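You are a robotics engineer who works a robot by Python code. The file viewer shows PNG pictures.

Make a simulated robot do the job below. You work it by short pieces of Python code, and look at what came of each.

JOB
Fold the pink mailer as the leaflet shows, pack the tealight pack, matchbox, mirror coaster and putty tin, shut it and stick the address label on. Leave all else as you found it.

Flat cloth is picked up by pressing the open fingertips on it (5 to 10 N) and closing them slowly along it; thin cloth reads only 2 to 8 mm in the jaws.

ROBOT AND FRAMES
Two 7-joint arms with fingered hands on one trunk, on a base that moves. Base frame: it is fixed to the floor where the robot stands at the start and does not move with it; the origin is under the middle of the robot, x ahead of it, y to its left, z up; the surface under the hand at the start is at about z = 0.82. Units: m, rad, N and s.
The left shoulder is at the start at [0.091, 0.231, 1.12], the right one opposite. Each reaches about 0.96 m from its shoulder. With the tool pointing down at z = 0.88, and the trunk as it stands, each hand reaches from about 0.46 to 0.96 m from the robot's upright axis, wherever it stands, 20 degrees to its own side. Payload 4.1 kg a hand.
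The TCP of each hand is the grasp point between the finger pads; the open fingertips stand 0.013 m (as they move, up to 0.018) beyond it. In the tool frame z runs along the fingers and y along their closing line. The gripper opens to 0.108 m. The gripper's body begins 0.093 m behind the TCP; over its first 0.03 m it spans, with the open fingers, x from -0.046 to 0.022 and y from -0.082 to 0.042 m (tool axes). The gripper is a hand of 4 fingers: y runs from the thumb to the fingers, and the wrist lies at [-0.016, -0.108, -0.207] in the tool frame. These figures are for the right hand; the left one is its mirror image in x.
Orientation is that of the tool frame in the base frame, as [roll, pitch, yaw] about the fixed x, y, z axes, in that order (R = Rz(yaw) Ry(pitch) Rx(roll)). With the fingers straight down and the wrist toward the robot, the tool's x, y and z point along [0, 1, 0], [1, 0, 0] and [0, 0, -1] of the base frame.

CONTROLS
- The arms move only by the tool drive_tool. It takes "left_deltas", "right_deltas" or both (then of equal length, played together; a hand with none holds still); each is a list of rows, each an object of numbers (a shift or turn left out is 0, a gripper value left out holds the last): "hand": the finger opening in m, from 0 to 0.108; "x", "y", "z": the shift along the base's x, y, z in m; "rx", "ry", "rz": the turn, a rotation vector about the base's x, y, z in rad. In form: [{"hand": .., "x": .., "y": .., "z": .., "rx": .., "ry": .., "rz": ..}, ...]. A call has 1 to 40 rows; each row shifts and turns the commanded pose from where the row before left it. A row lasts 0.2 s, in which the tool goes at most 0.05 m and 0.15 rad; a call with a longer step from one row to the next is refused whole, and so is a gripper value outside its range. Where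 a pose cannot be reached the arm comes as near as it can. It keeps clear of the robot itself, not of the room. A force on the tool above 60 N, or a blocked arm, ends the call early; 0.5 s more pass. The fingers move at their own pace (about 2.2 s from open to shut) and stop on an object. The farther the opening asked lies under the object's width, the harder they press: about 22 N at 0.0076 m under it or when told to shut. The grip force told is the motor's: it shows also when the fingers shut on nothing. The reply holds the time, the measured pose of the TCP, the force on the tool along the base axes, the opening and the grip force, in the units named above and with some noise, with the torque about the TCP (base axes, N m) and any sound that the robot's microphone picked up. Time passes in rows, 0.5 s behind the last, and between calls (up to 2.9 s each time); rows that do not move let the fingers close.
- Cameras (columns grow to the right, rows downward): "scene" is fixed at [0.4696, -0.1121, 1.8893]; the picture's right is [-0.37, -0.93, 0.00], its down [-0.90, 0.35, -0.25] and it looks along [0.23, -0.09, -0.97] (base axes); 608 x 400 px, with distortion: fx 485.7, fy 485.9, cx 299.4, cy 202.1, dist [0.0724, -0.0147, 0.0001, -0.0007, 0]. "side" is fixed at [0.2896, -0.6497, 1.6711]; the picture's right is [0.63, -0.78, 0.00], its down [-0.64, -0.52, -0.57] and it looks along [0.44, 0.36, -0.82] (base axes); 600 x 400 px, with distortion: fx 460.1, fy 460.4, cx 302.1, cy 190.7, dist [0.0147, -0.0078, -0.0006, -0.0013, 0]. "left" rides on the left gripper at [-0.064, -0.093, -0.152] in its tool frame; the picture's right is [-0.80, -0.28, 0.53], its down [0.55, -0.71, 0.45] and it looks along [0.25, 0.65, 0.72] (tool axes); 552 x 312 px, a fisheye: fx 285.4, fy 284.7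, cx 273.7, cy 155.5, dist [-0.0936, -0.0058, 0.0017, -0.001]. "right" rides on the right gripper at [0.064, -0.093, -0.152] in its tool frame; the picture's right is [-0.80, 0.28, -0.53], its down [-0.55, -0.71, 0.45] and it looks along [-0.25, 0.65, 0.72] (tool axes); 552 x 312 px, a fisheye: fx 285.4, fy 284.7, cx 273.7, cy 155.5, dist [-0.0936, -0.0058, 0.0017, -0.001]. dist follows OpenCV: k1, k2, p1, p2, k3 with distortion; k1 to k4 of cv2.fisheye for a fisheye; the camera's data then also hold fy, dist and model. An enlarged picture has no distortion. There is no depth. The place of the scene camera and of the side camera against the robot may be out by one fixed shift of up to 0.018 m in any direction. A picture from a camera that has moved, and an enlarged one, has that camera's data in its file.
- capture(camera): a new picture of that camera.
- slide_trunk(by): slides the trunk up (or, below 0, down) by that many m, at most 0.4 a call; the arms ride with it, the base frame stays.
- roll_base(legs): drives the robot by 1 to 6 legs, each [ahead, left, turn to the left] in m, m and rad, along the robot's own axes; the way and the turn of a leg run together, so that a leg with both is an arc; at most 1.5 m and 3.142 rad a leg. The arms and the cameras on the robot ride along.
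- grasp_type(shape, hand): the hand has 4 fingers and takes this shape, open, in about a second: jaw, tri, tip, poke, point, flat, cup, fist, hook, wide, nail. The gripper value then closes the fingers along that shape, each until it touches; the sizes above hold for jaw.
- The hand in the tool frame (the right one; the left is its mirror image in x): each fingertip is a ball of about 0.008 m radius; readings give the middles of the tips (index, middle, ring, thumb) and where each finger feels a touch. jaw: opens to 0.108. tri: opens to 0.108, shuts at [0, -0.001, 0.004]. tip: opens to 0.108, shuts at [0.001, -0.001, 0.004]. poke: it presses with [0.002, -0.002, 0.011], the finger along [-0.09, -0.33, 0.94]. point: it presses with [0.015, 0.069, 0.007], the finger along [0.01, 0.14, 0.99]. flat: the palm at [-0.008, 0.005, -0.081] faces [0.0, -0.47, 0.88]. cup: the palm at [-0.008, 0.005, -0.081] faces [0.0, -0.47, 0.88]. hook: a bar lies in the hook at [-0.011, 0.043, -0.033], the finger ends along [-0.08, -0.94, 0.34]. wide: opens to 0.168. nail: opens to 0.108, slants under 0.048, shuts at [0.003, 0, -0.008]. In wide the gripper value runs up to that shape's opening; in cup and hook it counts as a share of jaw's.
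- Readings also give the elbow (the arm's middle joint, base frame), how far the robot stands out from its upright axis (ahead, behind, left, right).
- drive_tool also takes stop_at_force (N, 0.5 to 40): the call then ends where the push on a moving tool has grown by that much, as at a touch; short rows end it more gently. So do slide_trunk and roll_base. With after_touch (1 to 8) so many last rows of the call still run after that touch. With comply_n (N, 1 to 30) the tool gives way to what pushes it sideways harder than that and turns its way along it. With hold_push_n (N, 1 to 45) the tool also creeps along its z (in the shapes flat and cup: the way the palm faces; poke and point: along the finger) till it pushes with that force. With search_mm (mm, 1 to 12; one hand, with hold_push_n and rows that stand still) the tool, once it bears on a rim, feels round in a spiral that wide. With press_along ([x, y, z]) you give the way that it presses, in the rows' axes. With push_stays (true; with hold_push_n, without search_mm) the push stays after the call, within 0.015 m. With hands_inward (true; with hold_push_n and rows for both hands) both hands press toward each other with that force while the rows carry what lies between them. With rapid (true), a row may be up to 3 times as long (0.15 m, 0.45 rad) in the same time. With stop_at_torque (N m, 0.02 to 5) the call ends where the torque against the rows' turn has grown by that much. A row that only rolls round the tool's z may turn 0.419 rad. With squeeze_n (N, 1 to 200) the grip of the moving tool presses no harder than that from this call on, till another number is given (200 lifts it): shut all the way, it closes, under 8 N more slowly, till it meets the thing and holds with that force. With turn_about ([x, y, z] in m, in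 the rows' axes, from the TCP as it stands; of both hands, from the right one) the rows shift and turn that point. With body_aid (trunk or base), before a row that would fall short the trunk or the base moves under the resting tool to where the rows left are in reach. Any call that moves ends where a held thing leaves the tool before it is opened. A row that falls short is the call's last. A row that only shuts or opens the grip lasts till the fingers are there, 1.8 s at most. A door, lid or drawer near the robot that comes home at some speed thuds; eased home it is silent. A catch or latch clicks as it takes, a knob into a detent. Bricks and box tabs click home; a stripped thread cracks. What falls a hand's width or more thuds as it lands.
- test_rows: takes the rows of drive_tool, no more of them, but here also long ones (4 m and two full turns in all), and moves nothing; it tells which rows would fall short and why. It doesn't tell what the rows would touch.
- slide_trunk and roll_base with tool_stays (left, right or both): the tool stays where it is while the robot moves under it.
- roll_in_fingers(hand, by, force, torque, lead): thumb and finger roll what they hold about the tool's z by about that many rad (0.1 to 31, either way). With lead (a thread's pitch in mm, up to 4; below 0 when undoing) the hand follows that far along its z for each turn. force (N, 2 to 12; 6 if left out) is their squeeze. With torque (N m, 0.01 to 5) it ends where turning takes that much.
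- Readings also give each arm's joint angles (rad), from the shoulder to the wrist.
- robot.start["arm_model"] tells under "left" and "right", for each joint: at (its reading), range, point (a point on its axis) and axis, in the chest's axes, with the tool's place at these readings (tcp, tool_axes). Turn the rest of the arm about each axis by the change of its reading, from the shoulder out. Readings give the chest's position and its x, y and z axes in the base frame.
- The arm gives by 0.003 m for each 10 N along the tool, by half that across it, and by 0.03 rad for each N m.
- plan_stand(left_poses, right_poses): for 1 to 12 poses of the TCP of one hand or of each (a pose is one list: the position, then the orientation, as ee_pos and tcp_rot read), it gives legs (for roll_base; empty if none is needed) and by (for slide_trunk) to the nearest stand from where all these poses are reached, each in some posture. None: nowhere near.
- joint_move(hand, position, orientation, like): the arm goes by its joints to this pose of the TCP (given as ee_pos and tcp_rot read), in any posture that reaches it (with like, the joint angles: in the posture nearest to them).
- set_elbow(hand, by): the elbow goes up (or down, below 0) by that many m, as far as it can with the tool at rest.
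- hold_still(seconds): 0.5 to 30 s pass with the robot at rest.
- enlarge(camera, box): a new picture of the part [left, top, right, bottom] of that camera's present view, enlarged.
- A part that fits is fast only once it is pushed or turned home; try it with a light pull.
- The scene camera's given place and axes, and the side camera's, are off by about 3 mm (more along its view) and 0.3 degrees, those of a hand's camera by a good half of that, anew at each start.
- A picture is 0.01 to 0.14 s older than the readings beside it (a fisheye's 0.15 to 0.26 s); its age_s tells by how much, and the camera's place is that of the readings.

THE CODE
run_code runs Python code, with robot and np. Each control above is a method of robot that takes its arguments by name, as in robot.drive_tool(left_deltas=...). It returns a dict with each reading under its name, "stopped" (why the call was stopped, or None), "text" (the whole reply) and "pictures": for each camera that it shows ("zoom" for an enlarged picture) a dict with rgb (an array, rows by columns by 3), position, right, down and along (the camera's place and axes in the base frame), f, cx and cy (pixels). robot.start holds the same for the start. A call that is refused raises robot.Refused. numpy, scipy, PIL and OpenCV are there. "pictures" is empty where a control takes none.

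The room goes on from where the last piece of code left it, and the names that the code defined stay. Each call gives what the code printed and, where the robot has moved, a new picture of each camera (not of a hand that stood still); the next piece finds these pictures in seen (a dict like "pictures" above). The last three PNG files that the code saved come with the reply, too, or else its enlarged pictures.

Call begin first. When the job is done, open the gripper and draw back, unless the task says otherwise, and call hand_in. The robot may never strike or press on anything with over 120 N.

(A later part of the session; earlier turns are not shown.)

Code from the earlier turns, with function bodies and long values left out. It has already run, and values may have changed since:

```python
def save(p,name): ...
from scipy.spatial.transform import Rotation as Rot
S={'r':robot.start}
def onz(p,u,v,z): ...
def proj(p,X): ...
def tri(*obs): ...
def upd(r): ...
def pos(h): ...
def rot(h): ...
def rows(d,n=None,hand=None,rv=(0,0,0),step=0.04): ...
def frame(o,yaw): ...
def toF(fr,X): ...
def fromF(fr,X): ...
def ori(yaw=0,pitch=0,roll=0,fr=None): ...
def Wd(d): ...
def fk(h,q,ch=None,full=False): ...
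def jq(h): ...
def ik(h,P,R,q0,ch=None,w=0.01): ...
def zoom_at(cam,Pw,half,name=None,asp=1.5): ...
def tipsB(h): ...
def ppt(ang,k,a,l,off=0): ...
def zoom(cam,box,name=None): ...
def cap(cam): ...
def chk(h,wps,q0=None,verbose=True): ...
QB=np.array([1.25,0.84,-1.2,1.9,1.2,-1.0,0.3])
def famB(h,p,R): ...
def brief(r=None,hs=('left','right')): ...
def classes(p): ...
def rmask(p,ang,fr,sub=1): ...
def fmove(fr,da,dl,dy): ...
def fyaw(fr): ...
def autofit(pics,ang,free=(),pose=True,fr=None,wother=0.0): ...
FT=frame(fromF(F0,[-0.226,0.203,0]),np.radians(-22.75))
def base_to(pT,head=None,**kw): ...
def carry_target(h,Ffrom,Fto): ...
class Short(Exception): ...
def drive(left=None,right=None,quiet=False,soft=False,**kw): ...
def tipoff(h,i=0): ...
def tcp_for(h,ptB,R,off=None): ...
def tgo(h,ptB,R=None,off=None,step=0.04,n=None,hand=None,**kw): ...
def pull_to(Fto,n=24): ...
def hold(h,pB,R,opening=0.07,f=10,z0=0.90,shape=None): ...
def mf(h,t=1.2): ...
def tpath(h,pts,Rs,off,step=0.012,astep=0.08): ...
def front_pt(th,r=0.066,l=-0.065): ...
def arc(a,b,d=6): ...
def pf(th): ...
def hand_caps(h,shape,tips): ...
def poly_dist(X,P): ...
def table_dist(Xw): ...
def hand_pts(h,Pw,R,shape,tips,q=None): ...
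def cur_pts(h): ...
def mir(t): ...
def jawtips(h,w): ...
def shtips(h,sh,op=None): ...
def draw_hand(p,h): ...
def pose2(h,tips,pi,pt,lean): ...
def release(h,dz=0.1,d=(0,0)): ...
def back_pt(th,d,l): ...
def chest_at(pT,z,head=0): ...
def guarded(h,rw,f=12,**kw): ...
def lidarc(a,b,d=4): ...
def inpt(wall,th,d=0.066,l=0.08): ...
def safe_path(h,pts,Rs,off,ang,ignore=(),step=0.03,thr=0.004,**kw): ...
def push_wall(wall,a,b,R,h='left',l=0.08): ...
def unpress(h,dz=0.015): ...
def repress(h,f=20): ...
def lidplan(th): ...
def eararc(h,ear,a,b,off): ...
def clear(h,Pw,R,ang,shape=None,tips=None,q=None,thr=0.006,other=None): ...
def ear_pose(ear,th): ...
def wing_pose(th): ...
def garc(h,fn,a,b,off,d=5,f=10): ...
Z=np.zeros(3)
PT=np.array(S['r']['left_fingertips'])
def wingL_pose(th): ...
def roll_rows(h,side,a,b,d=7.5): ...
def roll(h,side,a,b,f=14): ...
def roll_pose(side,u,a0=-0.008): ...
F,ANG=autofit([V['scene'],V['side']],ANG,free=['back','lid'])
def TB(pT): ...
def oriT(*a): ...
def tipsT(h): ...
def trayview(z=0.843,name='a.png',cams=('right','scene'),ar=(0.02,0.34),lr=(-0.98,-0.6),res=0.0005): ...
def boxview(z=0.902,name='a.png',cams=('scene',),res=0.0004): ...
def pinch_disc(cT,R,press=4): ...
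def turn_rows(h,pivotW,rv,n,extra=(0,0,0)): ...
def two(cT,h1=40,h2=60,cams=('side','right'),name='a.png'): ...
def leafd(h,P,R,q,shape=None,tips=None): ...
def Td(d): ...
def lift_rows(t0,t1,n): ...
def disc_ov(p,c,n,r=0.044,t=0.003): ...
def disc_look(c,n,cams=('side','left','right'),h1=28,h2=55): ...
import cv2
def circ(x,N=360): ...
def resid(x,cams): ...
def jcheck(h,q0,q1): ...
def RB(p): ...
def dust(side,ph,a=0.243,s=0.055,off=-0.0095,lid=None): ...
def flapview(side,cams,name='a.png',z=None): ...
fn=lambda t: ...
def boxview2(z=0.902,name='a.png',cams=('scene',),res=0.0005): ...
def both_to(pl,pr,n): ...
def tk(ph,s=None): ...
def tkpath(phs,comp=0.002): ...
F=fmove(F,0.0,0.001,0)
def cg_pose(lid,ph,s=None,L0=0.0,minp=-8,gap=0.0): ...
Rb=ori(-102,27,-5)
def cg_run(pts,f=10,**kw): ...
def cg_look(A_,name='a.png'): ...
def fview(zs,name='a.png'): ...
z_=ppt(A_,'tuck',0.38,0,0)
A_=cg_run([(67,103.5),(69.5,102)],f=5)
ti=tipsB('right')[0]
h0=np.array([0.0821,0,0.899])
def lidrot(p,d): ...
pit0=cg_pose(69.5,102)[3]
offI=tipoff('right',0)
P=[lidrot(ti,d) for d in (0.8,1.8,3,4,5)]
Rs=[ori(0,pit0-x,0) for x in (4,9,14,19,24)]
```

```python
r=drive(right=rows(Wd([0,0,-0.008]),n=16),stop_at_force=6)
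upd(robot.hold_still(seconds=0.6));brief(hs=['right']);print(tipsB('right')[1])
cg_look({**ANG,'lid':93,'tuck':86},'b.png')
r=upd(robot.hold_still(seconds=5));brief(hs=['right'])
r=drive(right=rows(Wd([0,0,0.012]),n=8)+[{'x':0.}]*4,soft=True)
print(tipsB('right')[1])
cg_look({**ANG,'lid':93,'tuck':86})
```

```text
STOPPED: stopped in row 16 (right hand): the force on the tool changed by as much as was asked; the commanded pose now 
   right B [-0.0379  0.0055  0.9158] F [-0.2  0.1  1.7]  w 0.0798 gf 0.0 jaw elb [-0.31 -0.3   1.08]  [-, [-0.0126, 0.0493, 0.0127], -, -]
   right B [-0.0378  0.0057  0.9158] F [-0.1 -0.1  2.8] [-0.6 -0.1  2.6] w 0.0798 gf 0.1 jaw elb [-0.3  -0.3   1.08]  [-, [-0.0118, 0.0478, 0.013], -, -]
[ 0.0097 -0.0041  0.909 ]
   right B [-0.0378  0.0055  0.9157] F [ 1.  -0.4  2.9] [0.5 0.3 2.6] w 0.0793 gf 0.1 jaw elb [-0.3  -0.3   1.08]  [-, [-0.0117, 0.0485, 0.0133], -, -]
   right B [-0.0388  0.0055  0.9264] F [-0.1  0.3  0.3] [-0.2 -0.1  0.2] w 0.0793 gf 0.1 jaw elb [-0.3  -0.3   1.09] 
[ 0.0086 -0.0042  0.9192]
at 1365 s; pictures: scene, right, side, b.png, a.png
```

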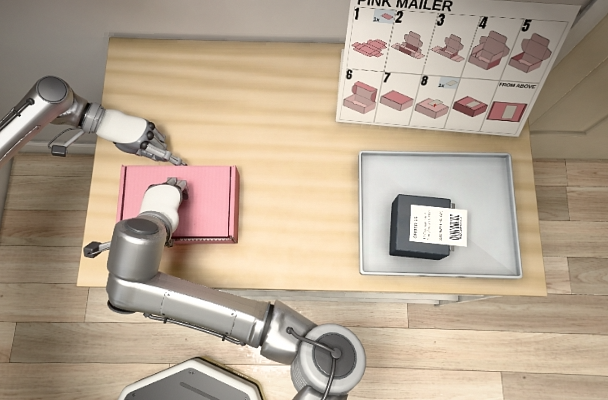

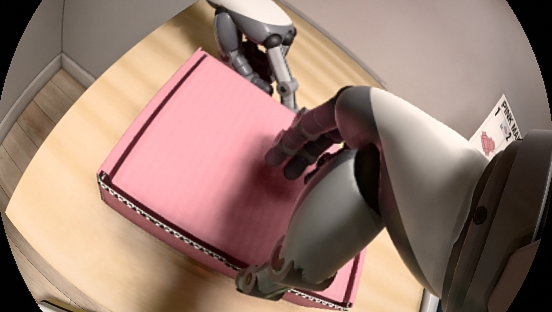

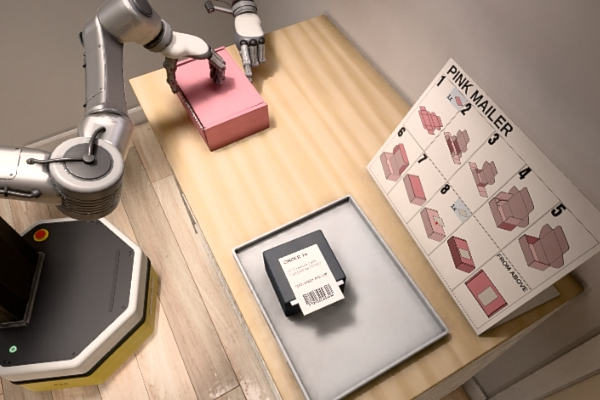

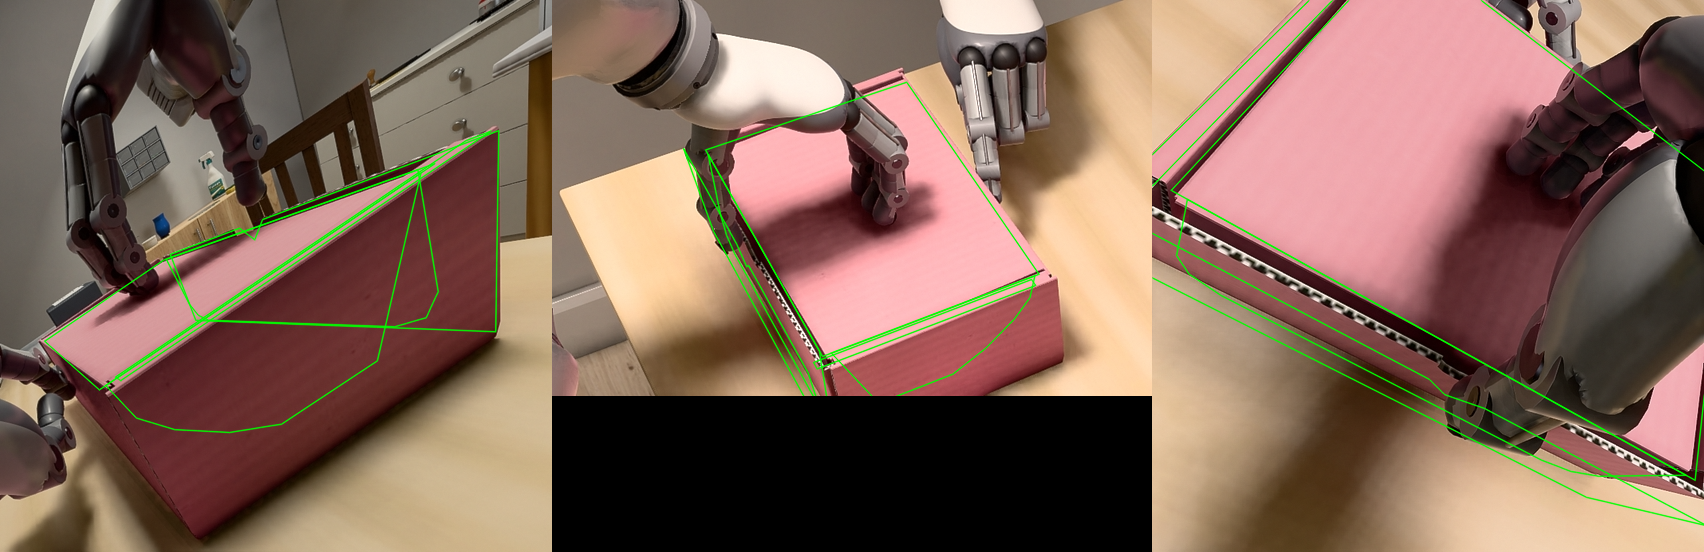

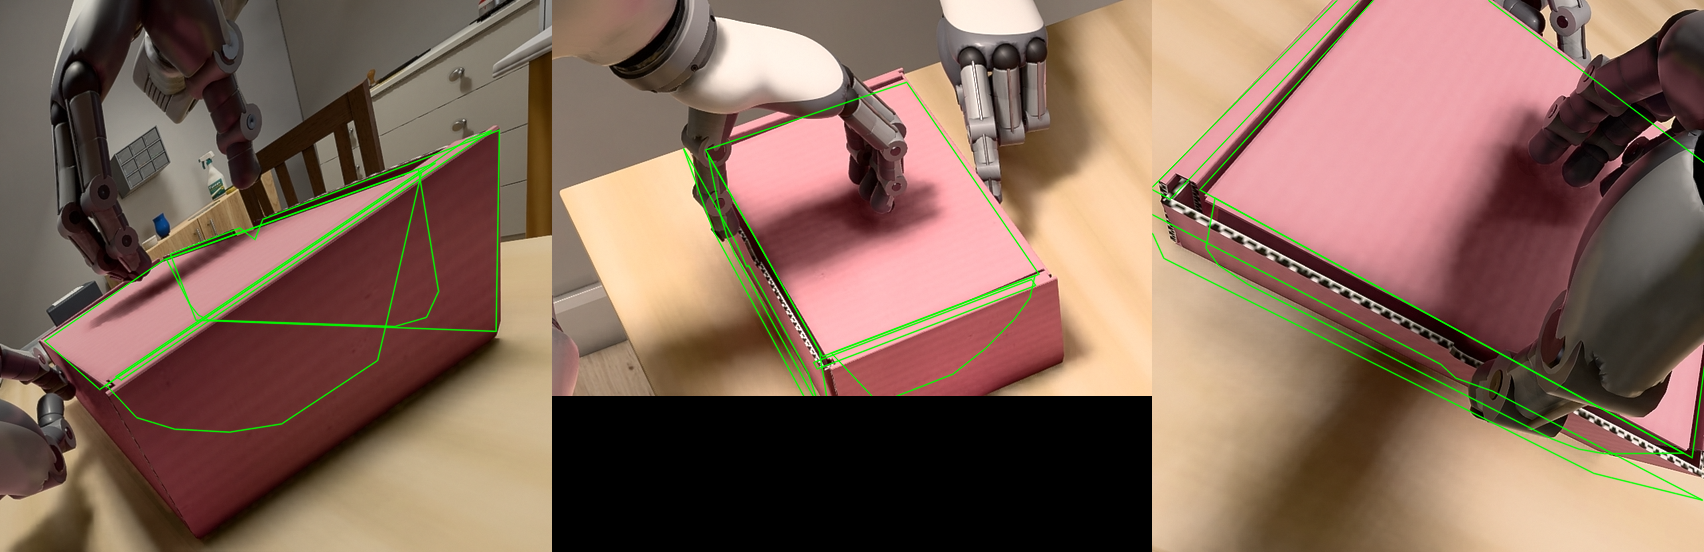

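```python
drive(right=rows(Wd([0,0,0.06]),n=3),quiet=True)
tgo('left',[0.115,0.0,0.875],Rb,PT[0],step=0.012,quiet=True)
F=fmove(F,0.005,0.0,0.7);ANG.update({'back':89.0,'lid':91.3,'tuck':87,'front':89.5})
safe_path('left',[[0.13,0.06,0.97],[0.05,0.24,1.02],[-0.06,0.25,1.04]],[Rb,ori(-85,15),ori(-70,5)],PT[0],ANG,step=0.04,quiet=True)
safe_path('right',[[-0.16,-0.26,1.06]],[ori(15,0)],Z,ANG,step=0.04,quiet=True)
boxview(0.901,'a.png',cams=('scene','left'))
z1=zoom('scene',[480,72,540,132]);z2=zoom('side',[455,258,525,328])
save(np.hstack([z1['rgb'][:390],z2['rgb'][:390]]),'b.png'); print(z1['rgb'].shape,z2['rgb'].shape)
```

```text
(397, 608, 3) (396, 600, 3)
at 1373 s; pictures: scene, right, left, side, a.png, b.png
```

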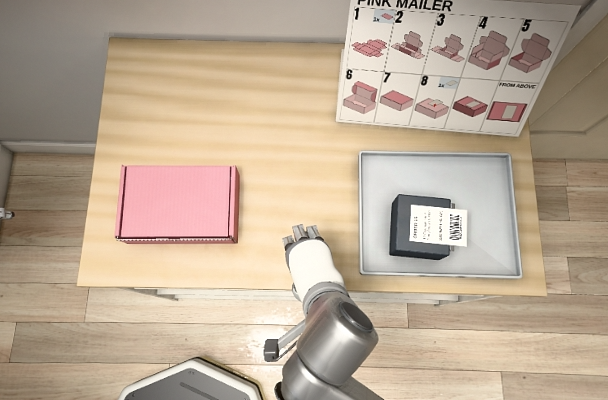

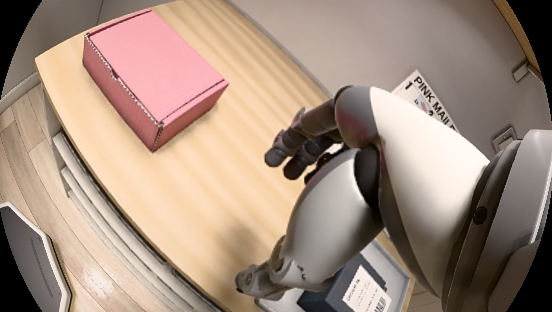

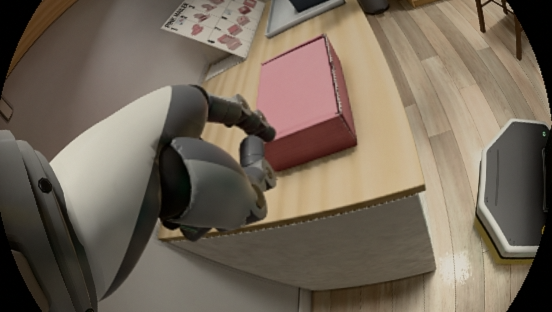

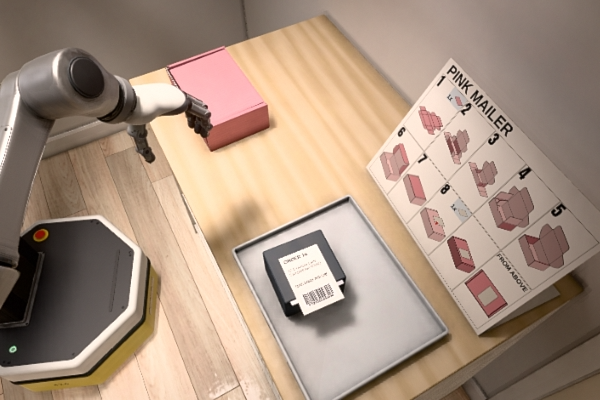

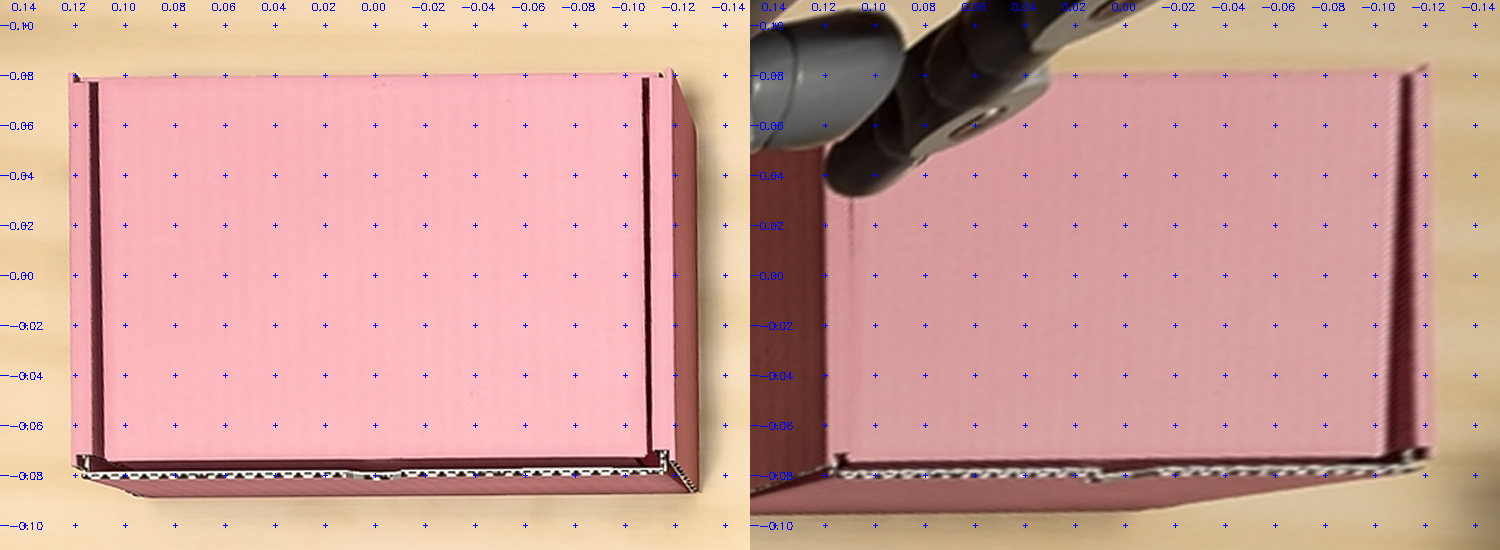

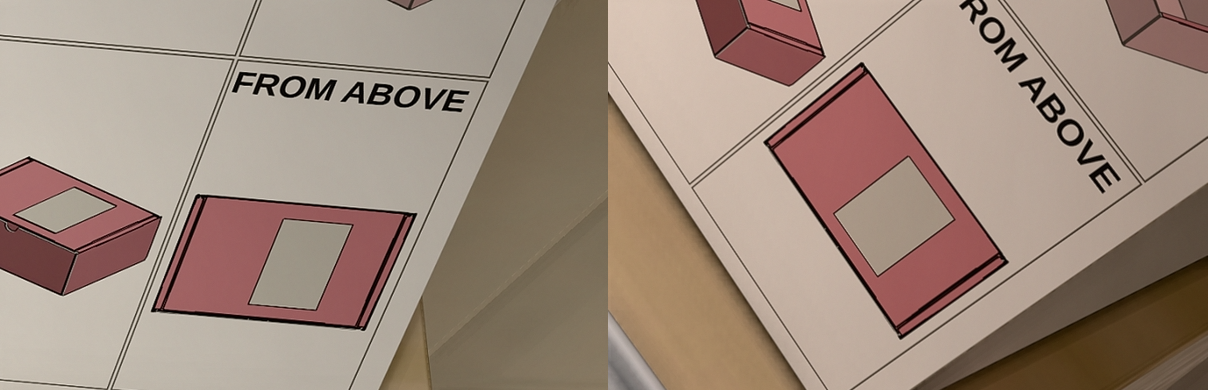

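```python
for box_,lab in [([(198,195),(417,213),(368,331),(152,311)],[(284,219),(353,224),(317,311),(248,305)]),([(864,63),(1008,263),(900,338),(765,142)],[(908,156),(955,220),(878,277),(834,214)])]:
    Hm=cv2.getPerspectiveTransform(np.float32(box_),np.float32([(0.081,0.121),(0.081,-0.121),(-0.081,-0.121),(-0.081,0.121)]))
    q_=cv2.perspectiveTransform(np.float32([lab]),Hm)[0];print(q_.round(4).tolist(),q_.mean(0).round(4))
F=fmove(F,0.001,0.0,0.0)
upd(robot.grasp_type(shape='tri',hand='right'));drive(right=[{'hand':0.03}],quiet=True);print(S['r']['right_fingertips'])
for bp,hd in [((-0.47,-0.70),-22),((-0.47,-0.78),-22),((-0.47,-0.72),-10)]:
    print(bp,hd)
    # relative pose trick: express the target as if the base stood at bp
    x,y,th=S['r']['robot x, y, heading']
    Fb=frame(np.array([x,y,0]),th);Ft=frame(fromF(FT,[bp[0],bp[1],0]),np.radians(fyaw(FT)+hd))
    q=QB
    for pT,R in [((0.127,-0.90,0.96),oriT(86,62)),((0.127,-0.808,0.903),oriT(86,62)),((0.127,-0.93,0.93),oriT(86,62))]:
        Pw=fromF(Fb,toF(Ft,fromF(FT,pT)));Rw=Rot.from_matrix(Fb[1]@Ft[1].T)*R
        q,e,m=ik('right',Pw,Rw,q,w=0.05);print('  ',q.round(2),round(e,4),round(m,2),toF(FT,fromF(Ft,toF(Fb,fk('right',q,full=True)[2][3]))).round(2))
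print(clear('right',fromF(FT,(0.127,-0.808,0.903)),oriT(86,62),ANG,thr=0.03))
```

```text
[[0.05849999934434891, 0.017500000074505806], [0.05950000137090683, -0.05829999968409538], [-0.060499999672174454, -0.057999998331069946], [-0.0608999989926815, 0.01889999955892563]] [-0.0009 -0.02  ]
[[0.05820000171661377, 0.019700000062584877], [0.05939999967813492, -0.05820000171661377], [-0.05979999899864197, -0.05939999967813492], [-0.06019999831914902, 0.017899999395012856]] [-0.0006 -0.02  ]
[[0.0089, 0.0208, 0.004], [-0.0104, 0.0225, 0.0041], [-0.0273, -0.0061, -0.0604], [-0.0011, -0.0216, 0.0026]]
(-0.47, -0.7) -22
   [ 0.82  0.24 -0.22  1.03  2.16 -1.56 -1.37] 0.001 0.45 [-0.21 -1.1   0.99]
   [ 0.79  0.12 -0.33  0.99  2.11 -1.45 -1.49] 0.0009 0.52 [-0.21 -1.05  0.97]
   [ 0.87  0.25 -0.2   0.84  2.15 -1.66 -1.49] 0.0015 0.35 [-0.2 -1.1  1. ]
(-0.47, -0.78) -22
   [ 0.78  0.16 -0.3   1.16  2.11 -1.4  -1.34] 0.0007 0.57 [-0.22 -1.15  0.97]
   [ 0.78  0.04 -0.43  1.04  2.09 -1.3  -1.49] 0.0008 0.44 [-0.21 -1.1   0.96]
   [ 0.8   0.18 -0.28  1.03  2.13 -1.49 -1.43] 0.0009 0.51 [-0.21 -1.16  0.97]
(-0.47, -0.72) -10
   [ 0.59  0.39 -0.07  1.35  2.14 -1.47 -1.25] 0.0007 0.54 [-0.22 -1.12  0.94]
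   [ 0.57  0.26 -0.19  1.31  2.06 -1.36 -1.37] 0.0006 0.65 [-0.21 -1.08  0.92]
   [ 0.6   0.41 -0.06  1.22  2.17 -1.55 -1.35] 0.0009 0.46 [-0.21 -1.13  0.95]
{'f0/disp': 7, 'f1/disp': 8, 'f2/disp': 14, 'thumb0/tray': 34, 'thumb0/disp': 23, 'thumb/tray': 31, 'thumb/disp': -10}
at 1376 s; pictures: scene, right, side
```

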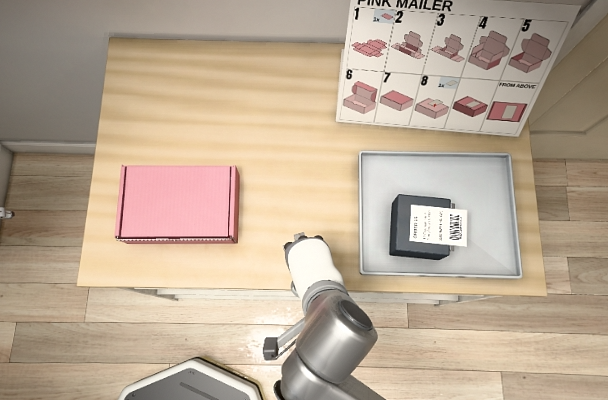

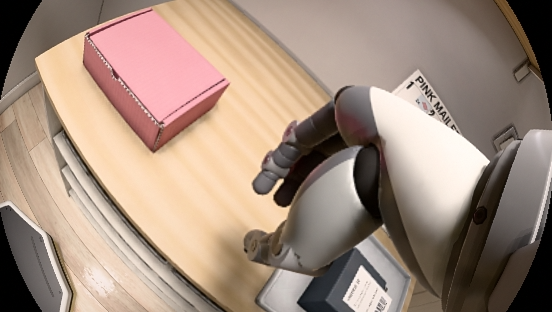

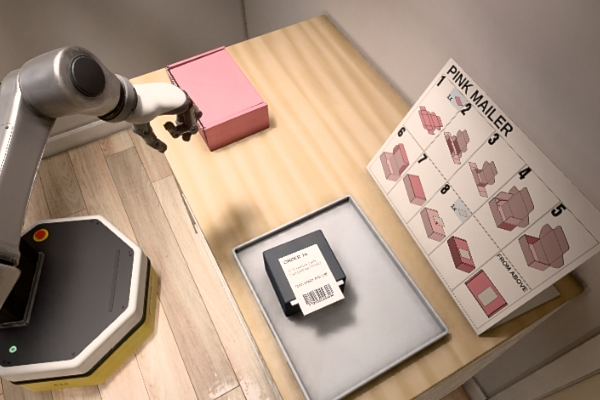

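```python
base_to((-0.47,-0.72),-10)
Rk=oriT(86,62)
chk('right',[(TB((0.10,-0.95,1.03)),oriT(45,25)),(TB((0.123,-0.89,0.96)),Rk),(TB((0.125,-0.86,0.915)),Rk)])
safe_path('right',[TB((0.10,-0.95,1.03)),TB((0.121,-0.89,0.96)),TB((0.123,-0.865,0.925))],[oriT(45,25),Rk,Rk],Z,ANG,step=0.035,thr=0.008)
print(jq('right'))
safe_path('left',[TB((0.17,-0.62,1.0))],[oriT(-70,5)],PT[0],ANG,step=0.04,quiet=True)
two([0.13,-0.79,0.90],h1=45,h2=70,cams=('side','right','left'))
trayview(0.903,'b.png',cams=('left','scene'),ar=(0.04,0.22),lr=(-0.88,-0.66),res=0.0003)
```

```text
left B [-0.145  -0.1437  1.0333] F [-0.6 -0.4  0.2]  w 0.1036 gf 0.0 point elb [-0.48  0.05  1.42] 
   right B [-0.1026 -0.7271  1.0577] F [ 0.3 -0.7  0.9]  w 0.03 gf 0.1 tri elb [-0.39 -1.06  1.17] 
base in table frame [-0.4653 -0.7224  0.    ] -9.335636527326102
right [-0.0805 -0.7309  1.03  ] q [ 0.96  1.3  -1.14  2.25  0.87 -0.39  0.58] err 0.001 margin 0.26 elbow [-0.46 -1.1   1.2 ]
right [-0.0565 -0.6712  0.96  ] q [ 0.78  0.77 -1.12  1.24 -0.06  1.16  1.09] err 0.000 margin 0.84 elbow [-0.38 -0.99  1.03]
right [-0.0541 -0.6413  0.915 ] q [ 0.76  0.67 -1.14  1.15 -0.08  1.17  1.03] err 0.000 margin 0.84 elbow [-0.37 -0.96  1.01]
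   right B [-0.0587 -0.6448  0.9246] F [-0.8  0.9  0.2]  w 0.0302 gf 0.0 tri elb [-0.4  -0.94  0.96] 
[ 0.583  0.529 -0.377  1.381  2.374 -1.246 -1.438]
at 1386 s; pictures: scene, right, left, side, a.png, b.png
```

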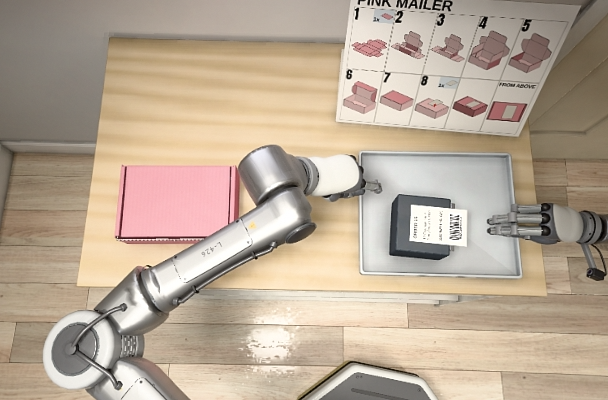

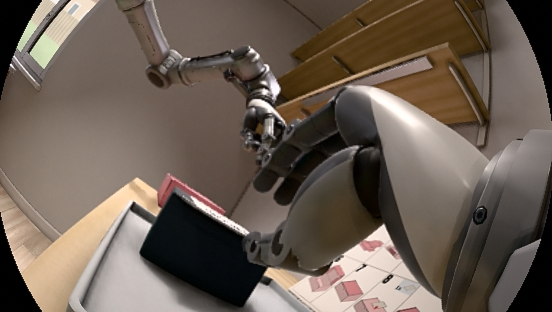

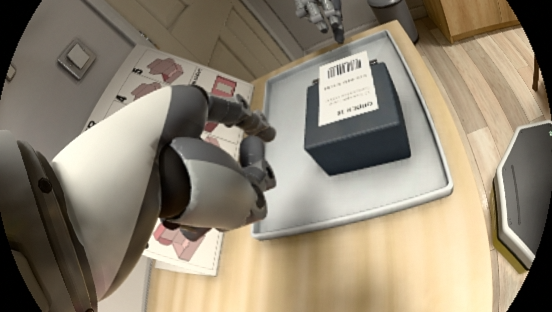

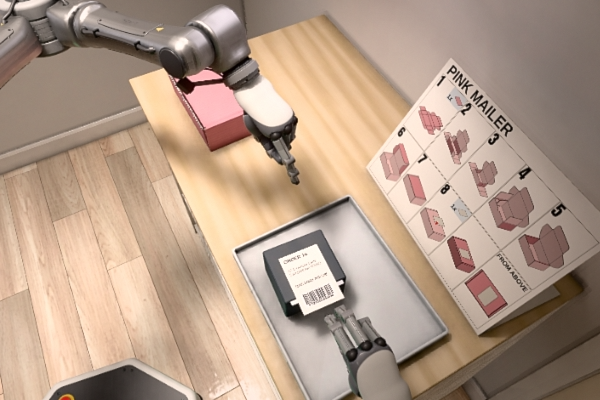

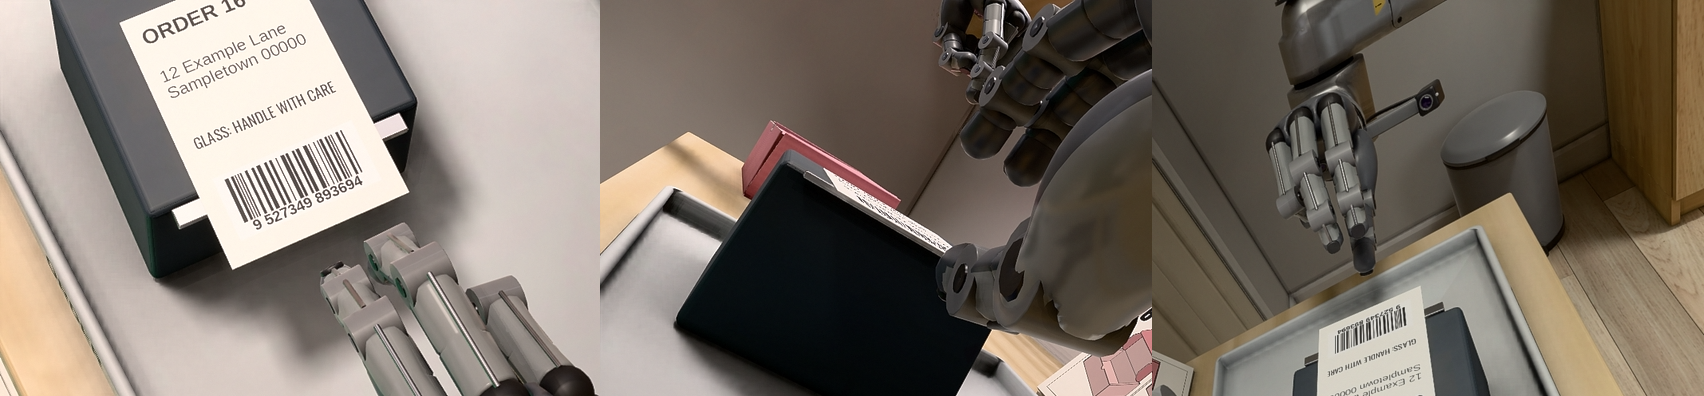

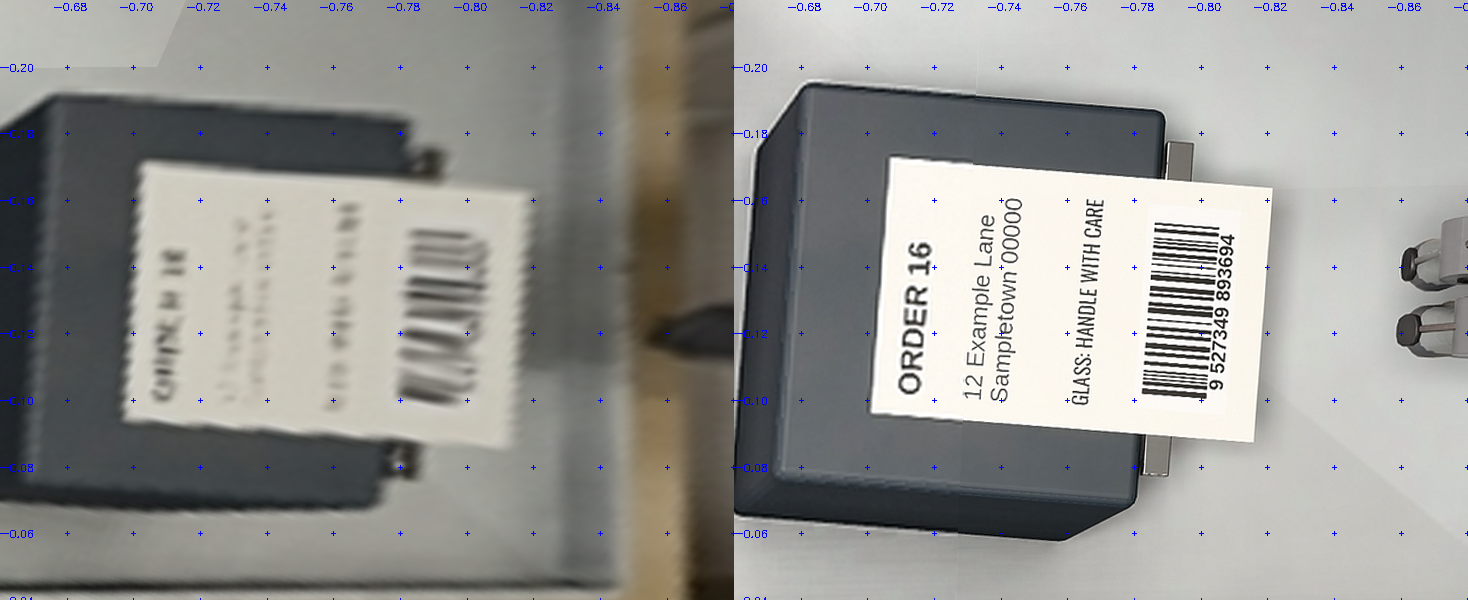

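```python
zr=zoom_at('right',fromF(FT,[0.11,-0.81,0.903]),32);zl=zoom_at('left',fromF(FT,[0.125,-0.80,0.903]),36)
def mark(p,pts,col=(0,255,0)):
    im=p['rgb'].copy()
    for X in pts:
        u,v=np.ravel(proj(p,X))[:2];cv2.drawMarker(im,(int(round(u)),int(round(v))),col,cv2.MARKER_CROSS,9,1)
    return im
cs=[fromF(FT,x) for x in [(0.0855,-0.812,0.903),(0.162,-0.819,0.903),(0.094,-0.697,0.903)]]
save(np.hstack([mark(zr,cs),mark(zl,cs)]),'a.png')
```

```text
at 1386 s; pictures: a.png
```

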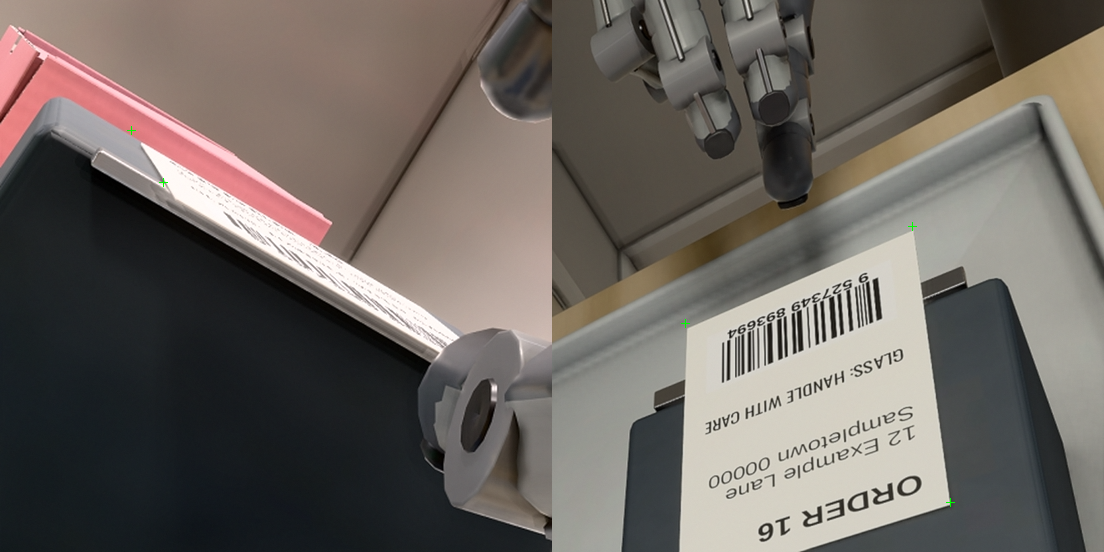

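```python
for a,b in [((173,198),(361,232)),((140,143),(398,503))]:
    X,e=tri((zr,*a),(zl,*b));print(toF(FT,X),e)
X1=toF(FT,tri((zr,173,198),(zl,361,232))[0])
X2=toF(FT,onz(zl,135,328,X1[2]));print(X2,np.linalg.norm(X2-X1))
print(S['r']['right_fingertips'])
```

```text
[ 0.087  -0.8121  0.9014] [0.0011, 0.0011]
[ 0.0957 -0.6989  0.9012] [0.0015, 0.0015]
[ 0.1621 -0.8181  0.9014] 0.07531291955899785
[[0.0097, 0.0224, 0.0041], [-0.0102, 0.0232, 0.0042], [-0.0273, -0.0061, -0.0604], [-0.0009, -0.0235, 0.0032]]
at 1386 s; pictures: none, as the robot has not moved
```

```python
Rk=oriT(85.6,64);offK=np.array([0.0,-0.0005,0.0036]);ul=np.array([np.cos(np.radians(85.6)),np.sin(np.radians(85.6)),0])
pk=np.array([0.1246,-0.8151,0.9010])+ul*0.0125
print(clear('right',tcp_for('right',TB(pk),Rk,offK),Rk,ANG,q=jq('right'),thr=0.02))
tgo('right',TB(pk-ul*0.035),Rk,offK,step=0.01,quiet=True)
tgo('right',TB(pk),Rk,offK,step=0.003,stop_at_force=2.5)
print(tipsT('right'))
zr=zoom_at('right',fromF(FT,pk),45);zl=zoom_at('left',fromF(FT,pk),36);save(np.hstack([zr['rgb'],zl['rgb']]),'a.png')
```

```text
{'f0/disp': 9, 'f1/disp': 10, 'f2/disp': 12, 'thumb0/disp': 21, 'thumb/disp': -10}
   right B [-0.0525 -0.5873  0.9022] F [-0.1  0.1 -0.2]  w 0.0302 gf 0.0 tri elb [-0.39 -0.9   0.94] 
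[[ 0.117  -0.7917  0.9204]
 [ 0.1368 -0.7928  0.9212]
 [ 0.1482 -0.8648  0.9236]
 [ 0.1261 -0.8136  0.8797]]
at 1390 s; pictures: scene, right, side, a.png
```

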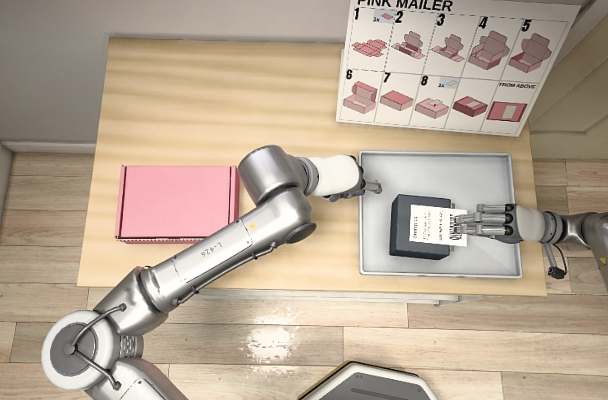

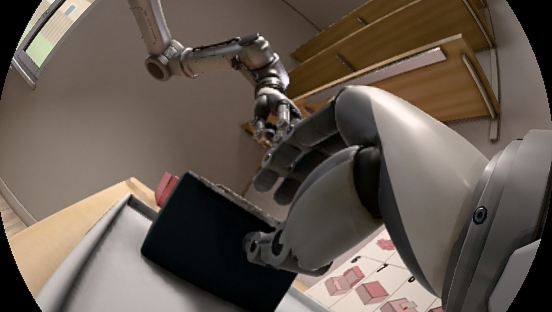

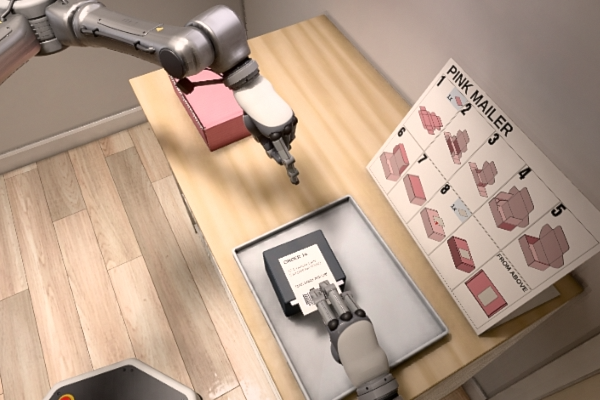

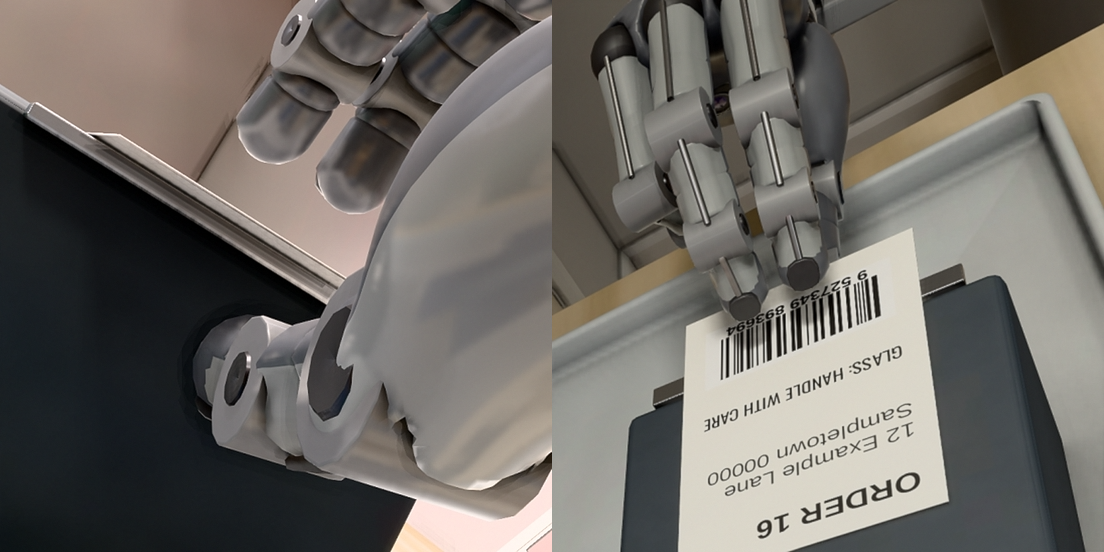

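```python
r=drive(right=[{'hand':0.012},{'x':0.},{'x':0.}],squeeze_n=7);print(tipsT('right'))
r=drive(right=[{'hand':0.0}]+[{'x':0.}]*6,squeeze_n=7);print(tipsT('right'),S['r']['right_fingertips'])
zr=zoom_at('right',fromF(FT,pk),45);zl=zoom_at('left',fromF(FT,pk+ul*0.03),45);save(np.hstack([zr['rgb'],zl['rgb']]),'a.png')
```

```text
right B [-0.0529 -0.586   0.9027] F [ 1.3 -0.6  0.2] [0.1 0.2 0. ] w 0.0122 gf 0.1 tri elb [-0.39 -0.9   0.94] 
[[ 0.1173 -0.7947  0.9138]
 [ 0.1357 -0.7949  0.9134]
 [ 0.1479 -0.8636  0.9242]
 [ 0.1259 -0.8087  0.888 ]]
   right B [-0.0529 -0.5875  0.9043] F [0.5 0.1 1.9] [ 0.3 -0.1  1.4] w 0.0 gf 7.5 tri elb [-0.39 -0.9   0.94]  [[0.0094, 0.0021, 0.007], [-0.0068, 0.0039, 0.01], -, [0.0015, -0.0033, -0.0057]]
[[ 0.1157 -0.7992  0.9078]
 [ 0.1347 -0.8     0.9091]
 [ 0.1471 -0.873   0.9316]
 [ 0.1244 -0.8063  0.8965]] [[0.0102, 0.0059, 0.004], [-0.0089, 0.0073, 0.0042], [-0.0272, -0.0041, -0.0701], [0.001, -0.0071, 0.0033]]
at 1394 s; pictures: scene, right, side, a.png
```

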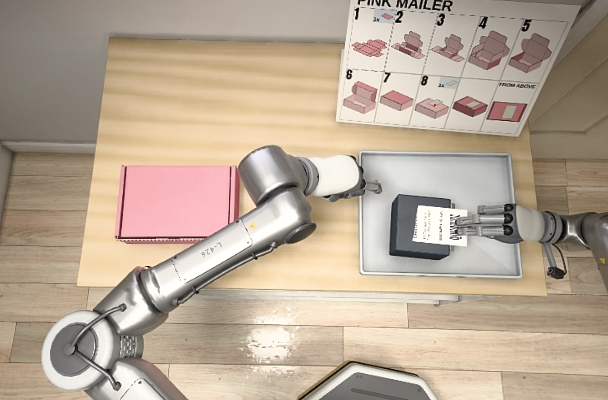

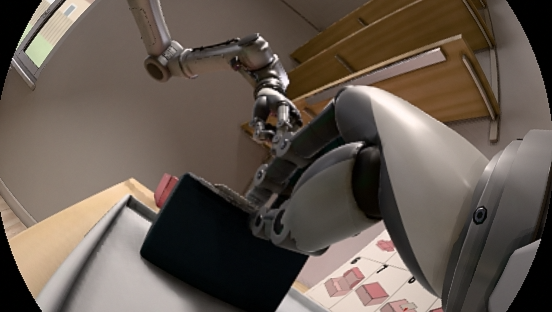

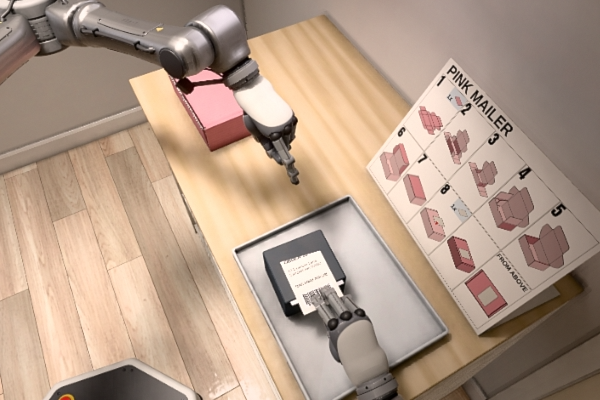

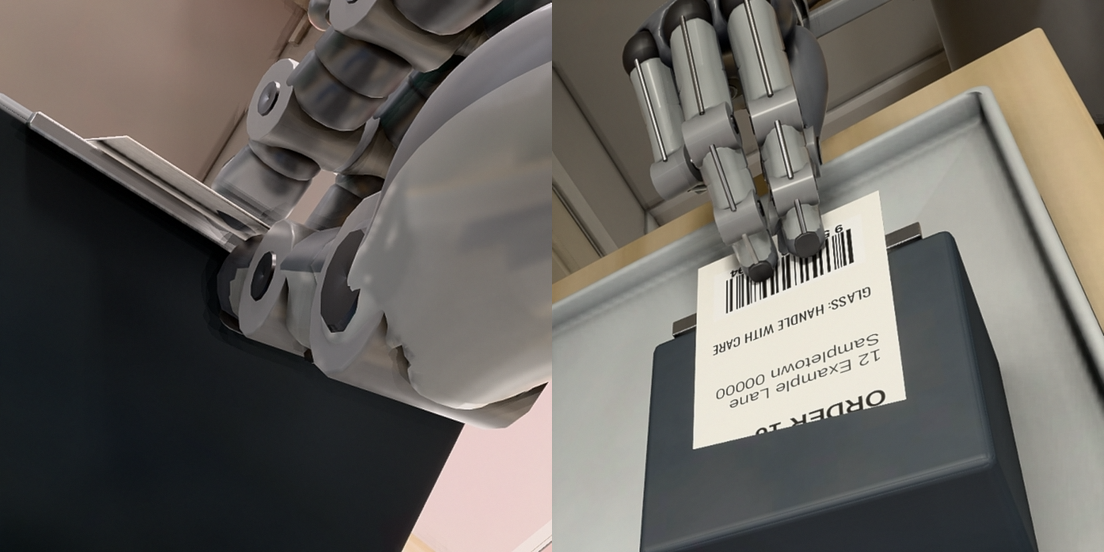

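```python
r=drive(right=rows(Td(-ul*0.015+[0,0,0.008]),n=8),stop_at_force=4)
r=drive(right=[{'x':0.}]*3)
print(S['r']['right_fingertips'])
zr=zoom_at('right',fromF(FT,pk),55);zl=zoom_at('left',fromF(FT,pk+ul*0.03),50);save(np.hstack([zr['rgb'],zl['rgb']]),'a.png')
```

```text
right B [-0.0559 -0.6024  0.9112] F [-0.2  0.2 -0.3]  w 0.0003 gf 7.4 tri elb [-0.4  -0.91  0.95]  [[0.009, 0.0014, 0.0061], [-0.0092, 0.0014, 0.0061], -, [0.0008, -0.0035, -0.0016]]
   right B [-0.0557 -0.6027  0.9114] F [-0.4 -0.4  1.2] [-0.1 -0.3  0.3] w 0.0 gf 7.4 tri elb [-0.39 -0.91  0.95]  [[0.0092, 0.0002, 0.0058], [-0.009, 0.0014, 0.0058], -, [0.0008, -0.0025, -0.0017]]
[[0.0089, 0.0074, 0.0039], [-0.0106, 0.0057, 0.004], [-0.0262, -0.004, -0.0711], [0.001, -0.0071, 0.0033]]
at 1397 s; pictures: scene, right, side, a.png
```

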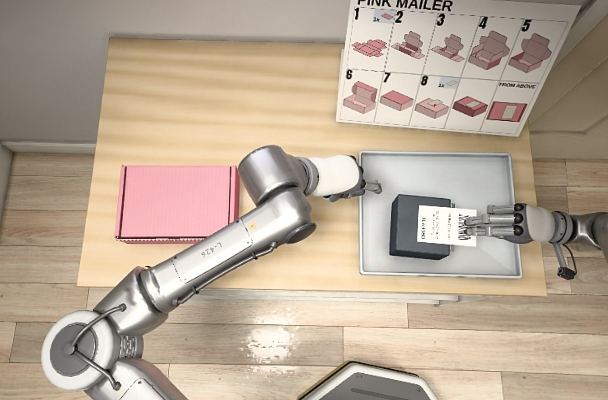

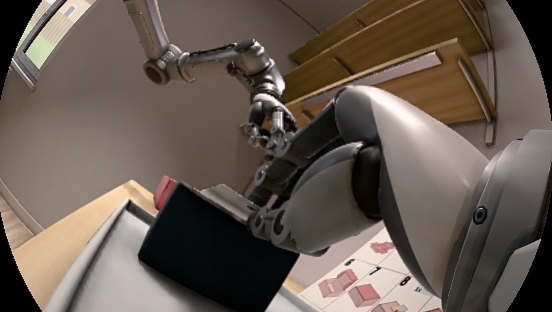

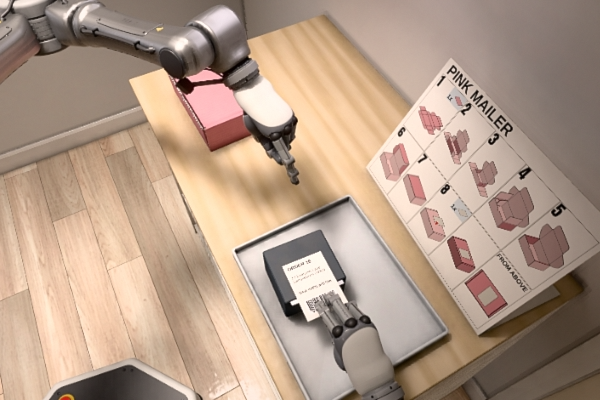

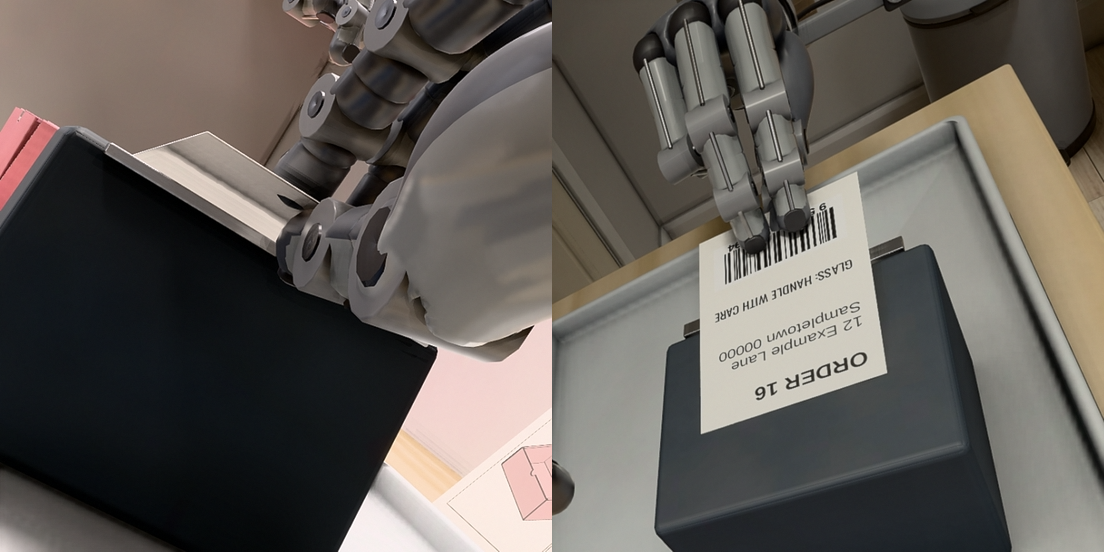

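```python
r=drive(right=rows(Td(-ul*0.015+[0,0,0.05]),n=10)+rows(Td([0,0,0.03]),n=4),stop_at_force=4)
r=drive(right=[{'x':0.}]*3)
print(S['r']['right_fingertips'])
pc=pos('right')+rot('right').apply([0,0,0.045])
zr=zoom_at('right',pc,60);zl=zoom_at('left',pc,50);zs=zoom_at('side',pc,40,asp=1.1);zc=zoom_at('scene',pc,40,asp=1.1)
save(np.hstack([zr['rgb'],zl['rgb']]),'a.png');save(np.hstack([zs['rgb'][:396],zc['rgb'][:396]]),'b.png')
```

```text
right B [-0.0569 -0.618   0.9887] F [-0.5 -0.  -0.3]  w 0.0 gf 7.0 tri elb [-0.4  -0.95  0.97]  [[0.0104, 0.0008, 0.0033], [-0.0087, -0.0001, 0.0038], -, [0.0014, -0.0009, 0.0031]]
   right B [-0.057  -0.6179  0.9886] F [ 0.5 -1.  -0.6] [ 0.1 -0.1 -0.1] w 0.0 gf 7.2 tri elb [-0.4  -0.95  0.97]  [[0.0102, -0.0001, 0.0034], [-0.009, -0.0002, 0.0045], -, [0.0012, -0.0008, 0.0025]]
[[0.0098, 0.0053, 0.004], [-0.0106, 0.0057, 0.004], [-0.0262, -0.004, -0.0711], [0.001, -0.0071, 0.0033]]
at 1402 s; pictures: scene, right, side, a.png, b.png
```

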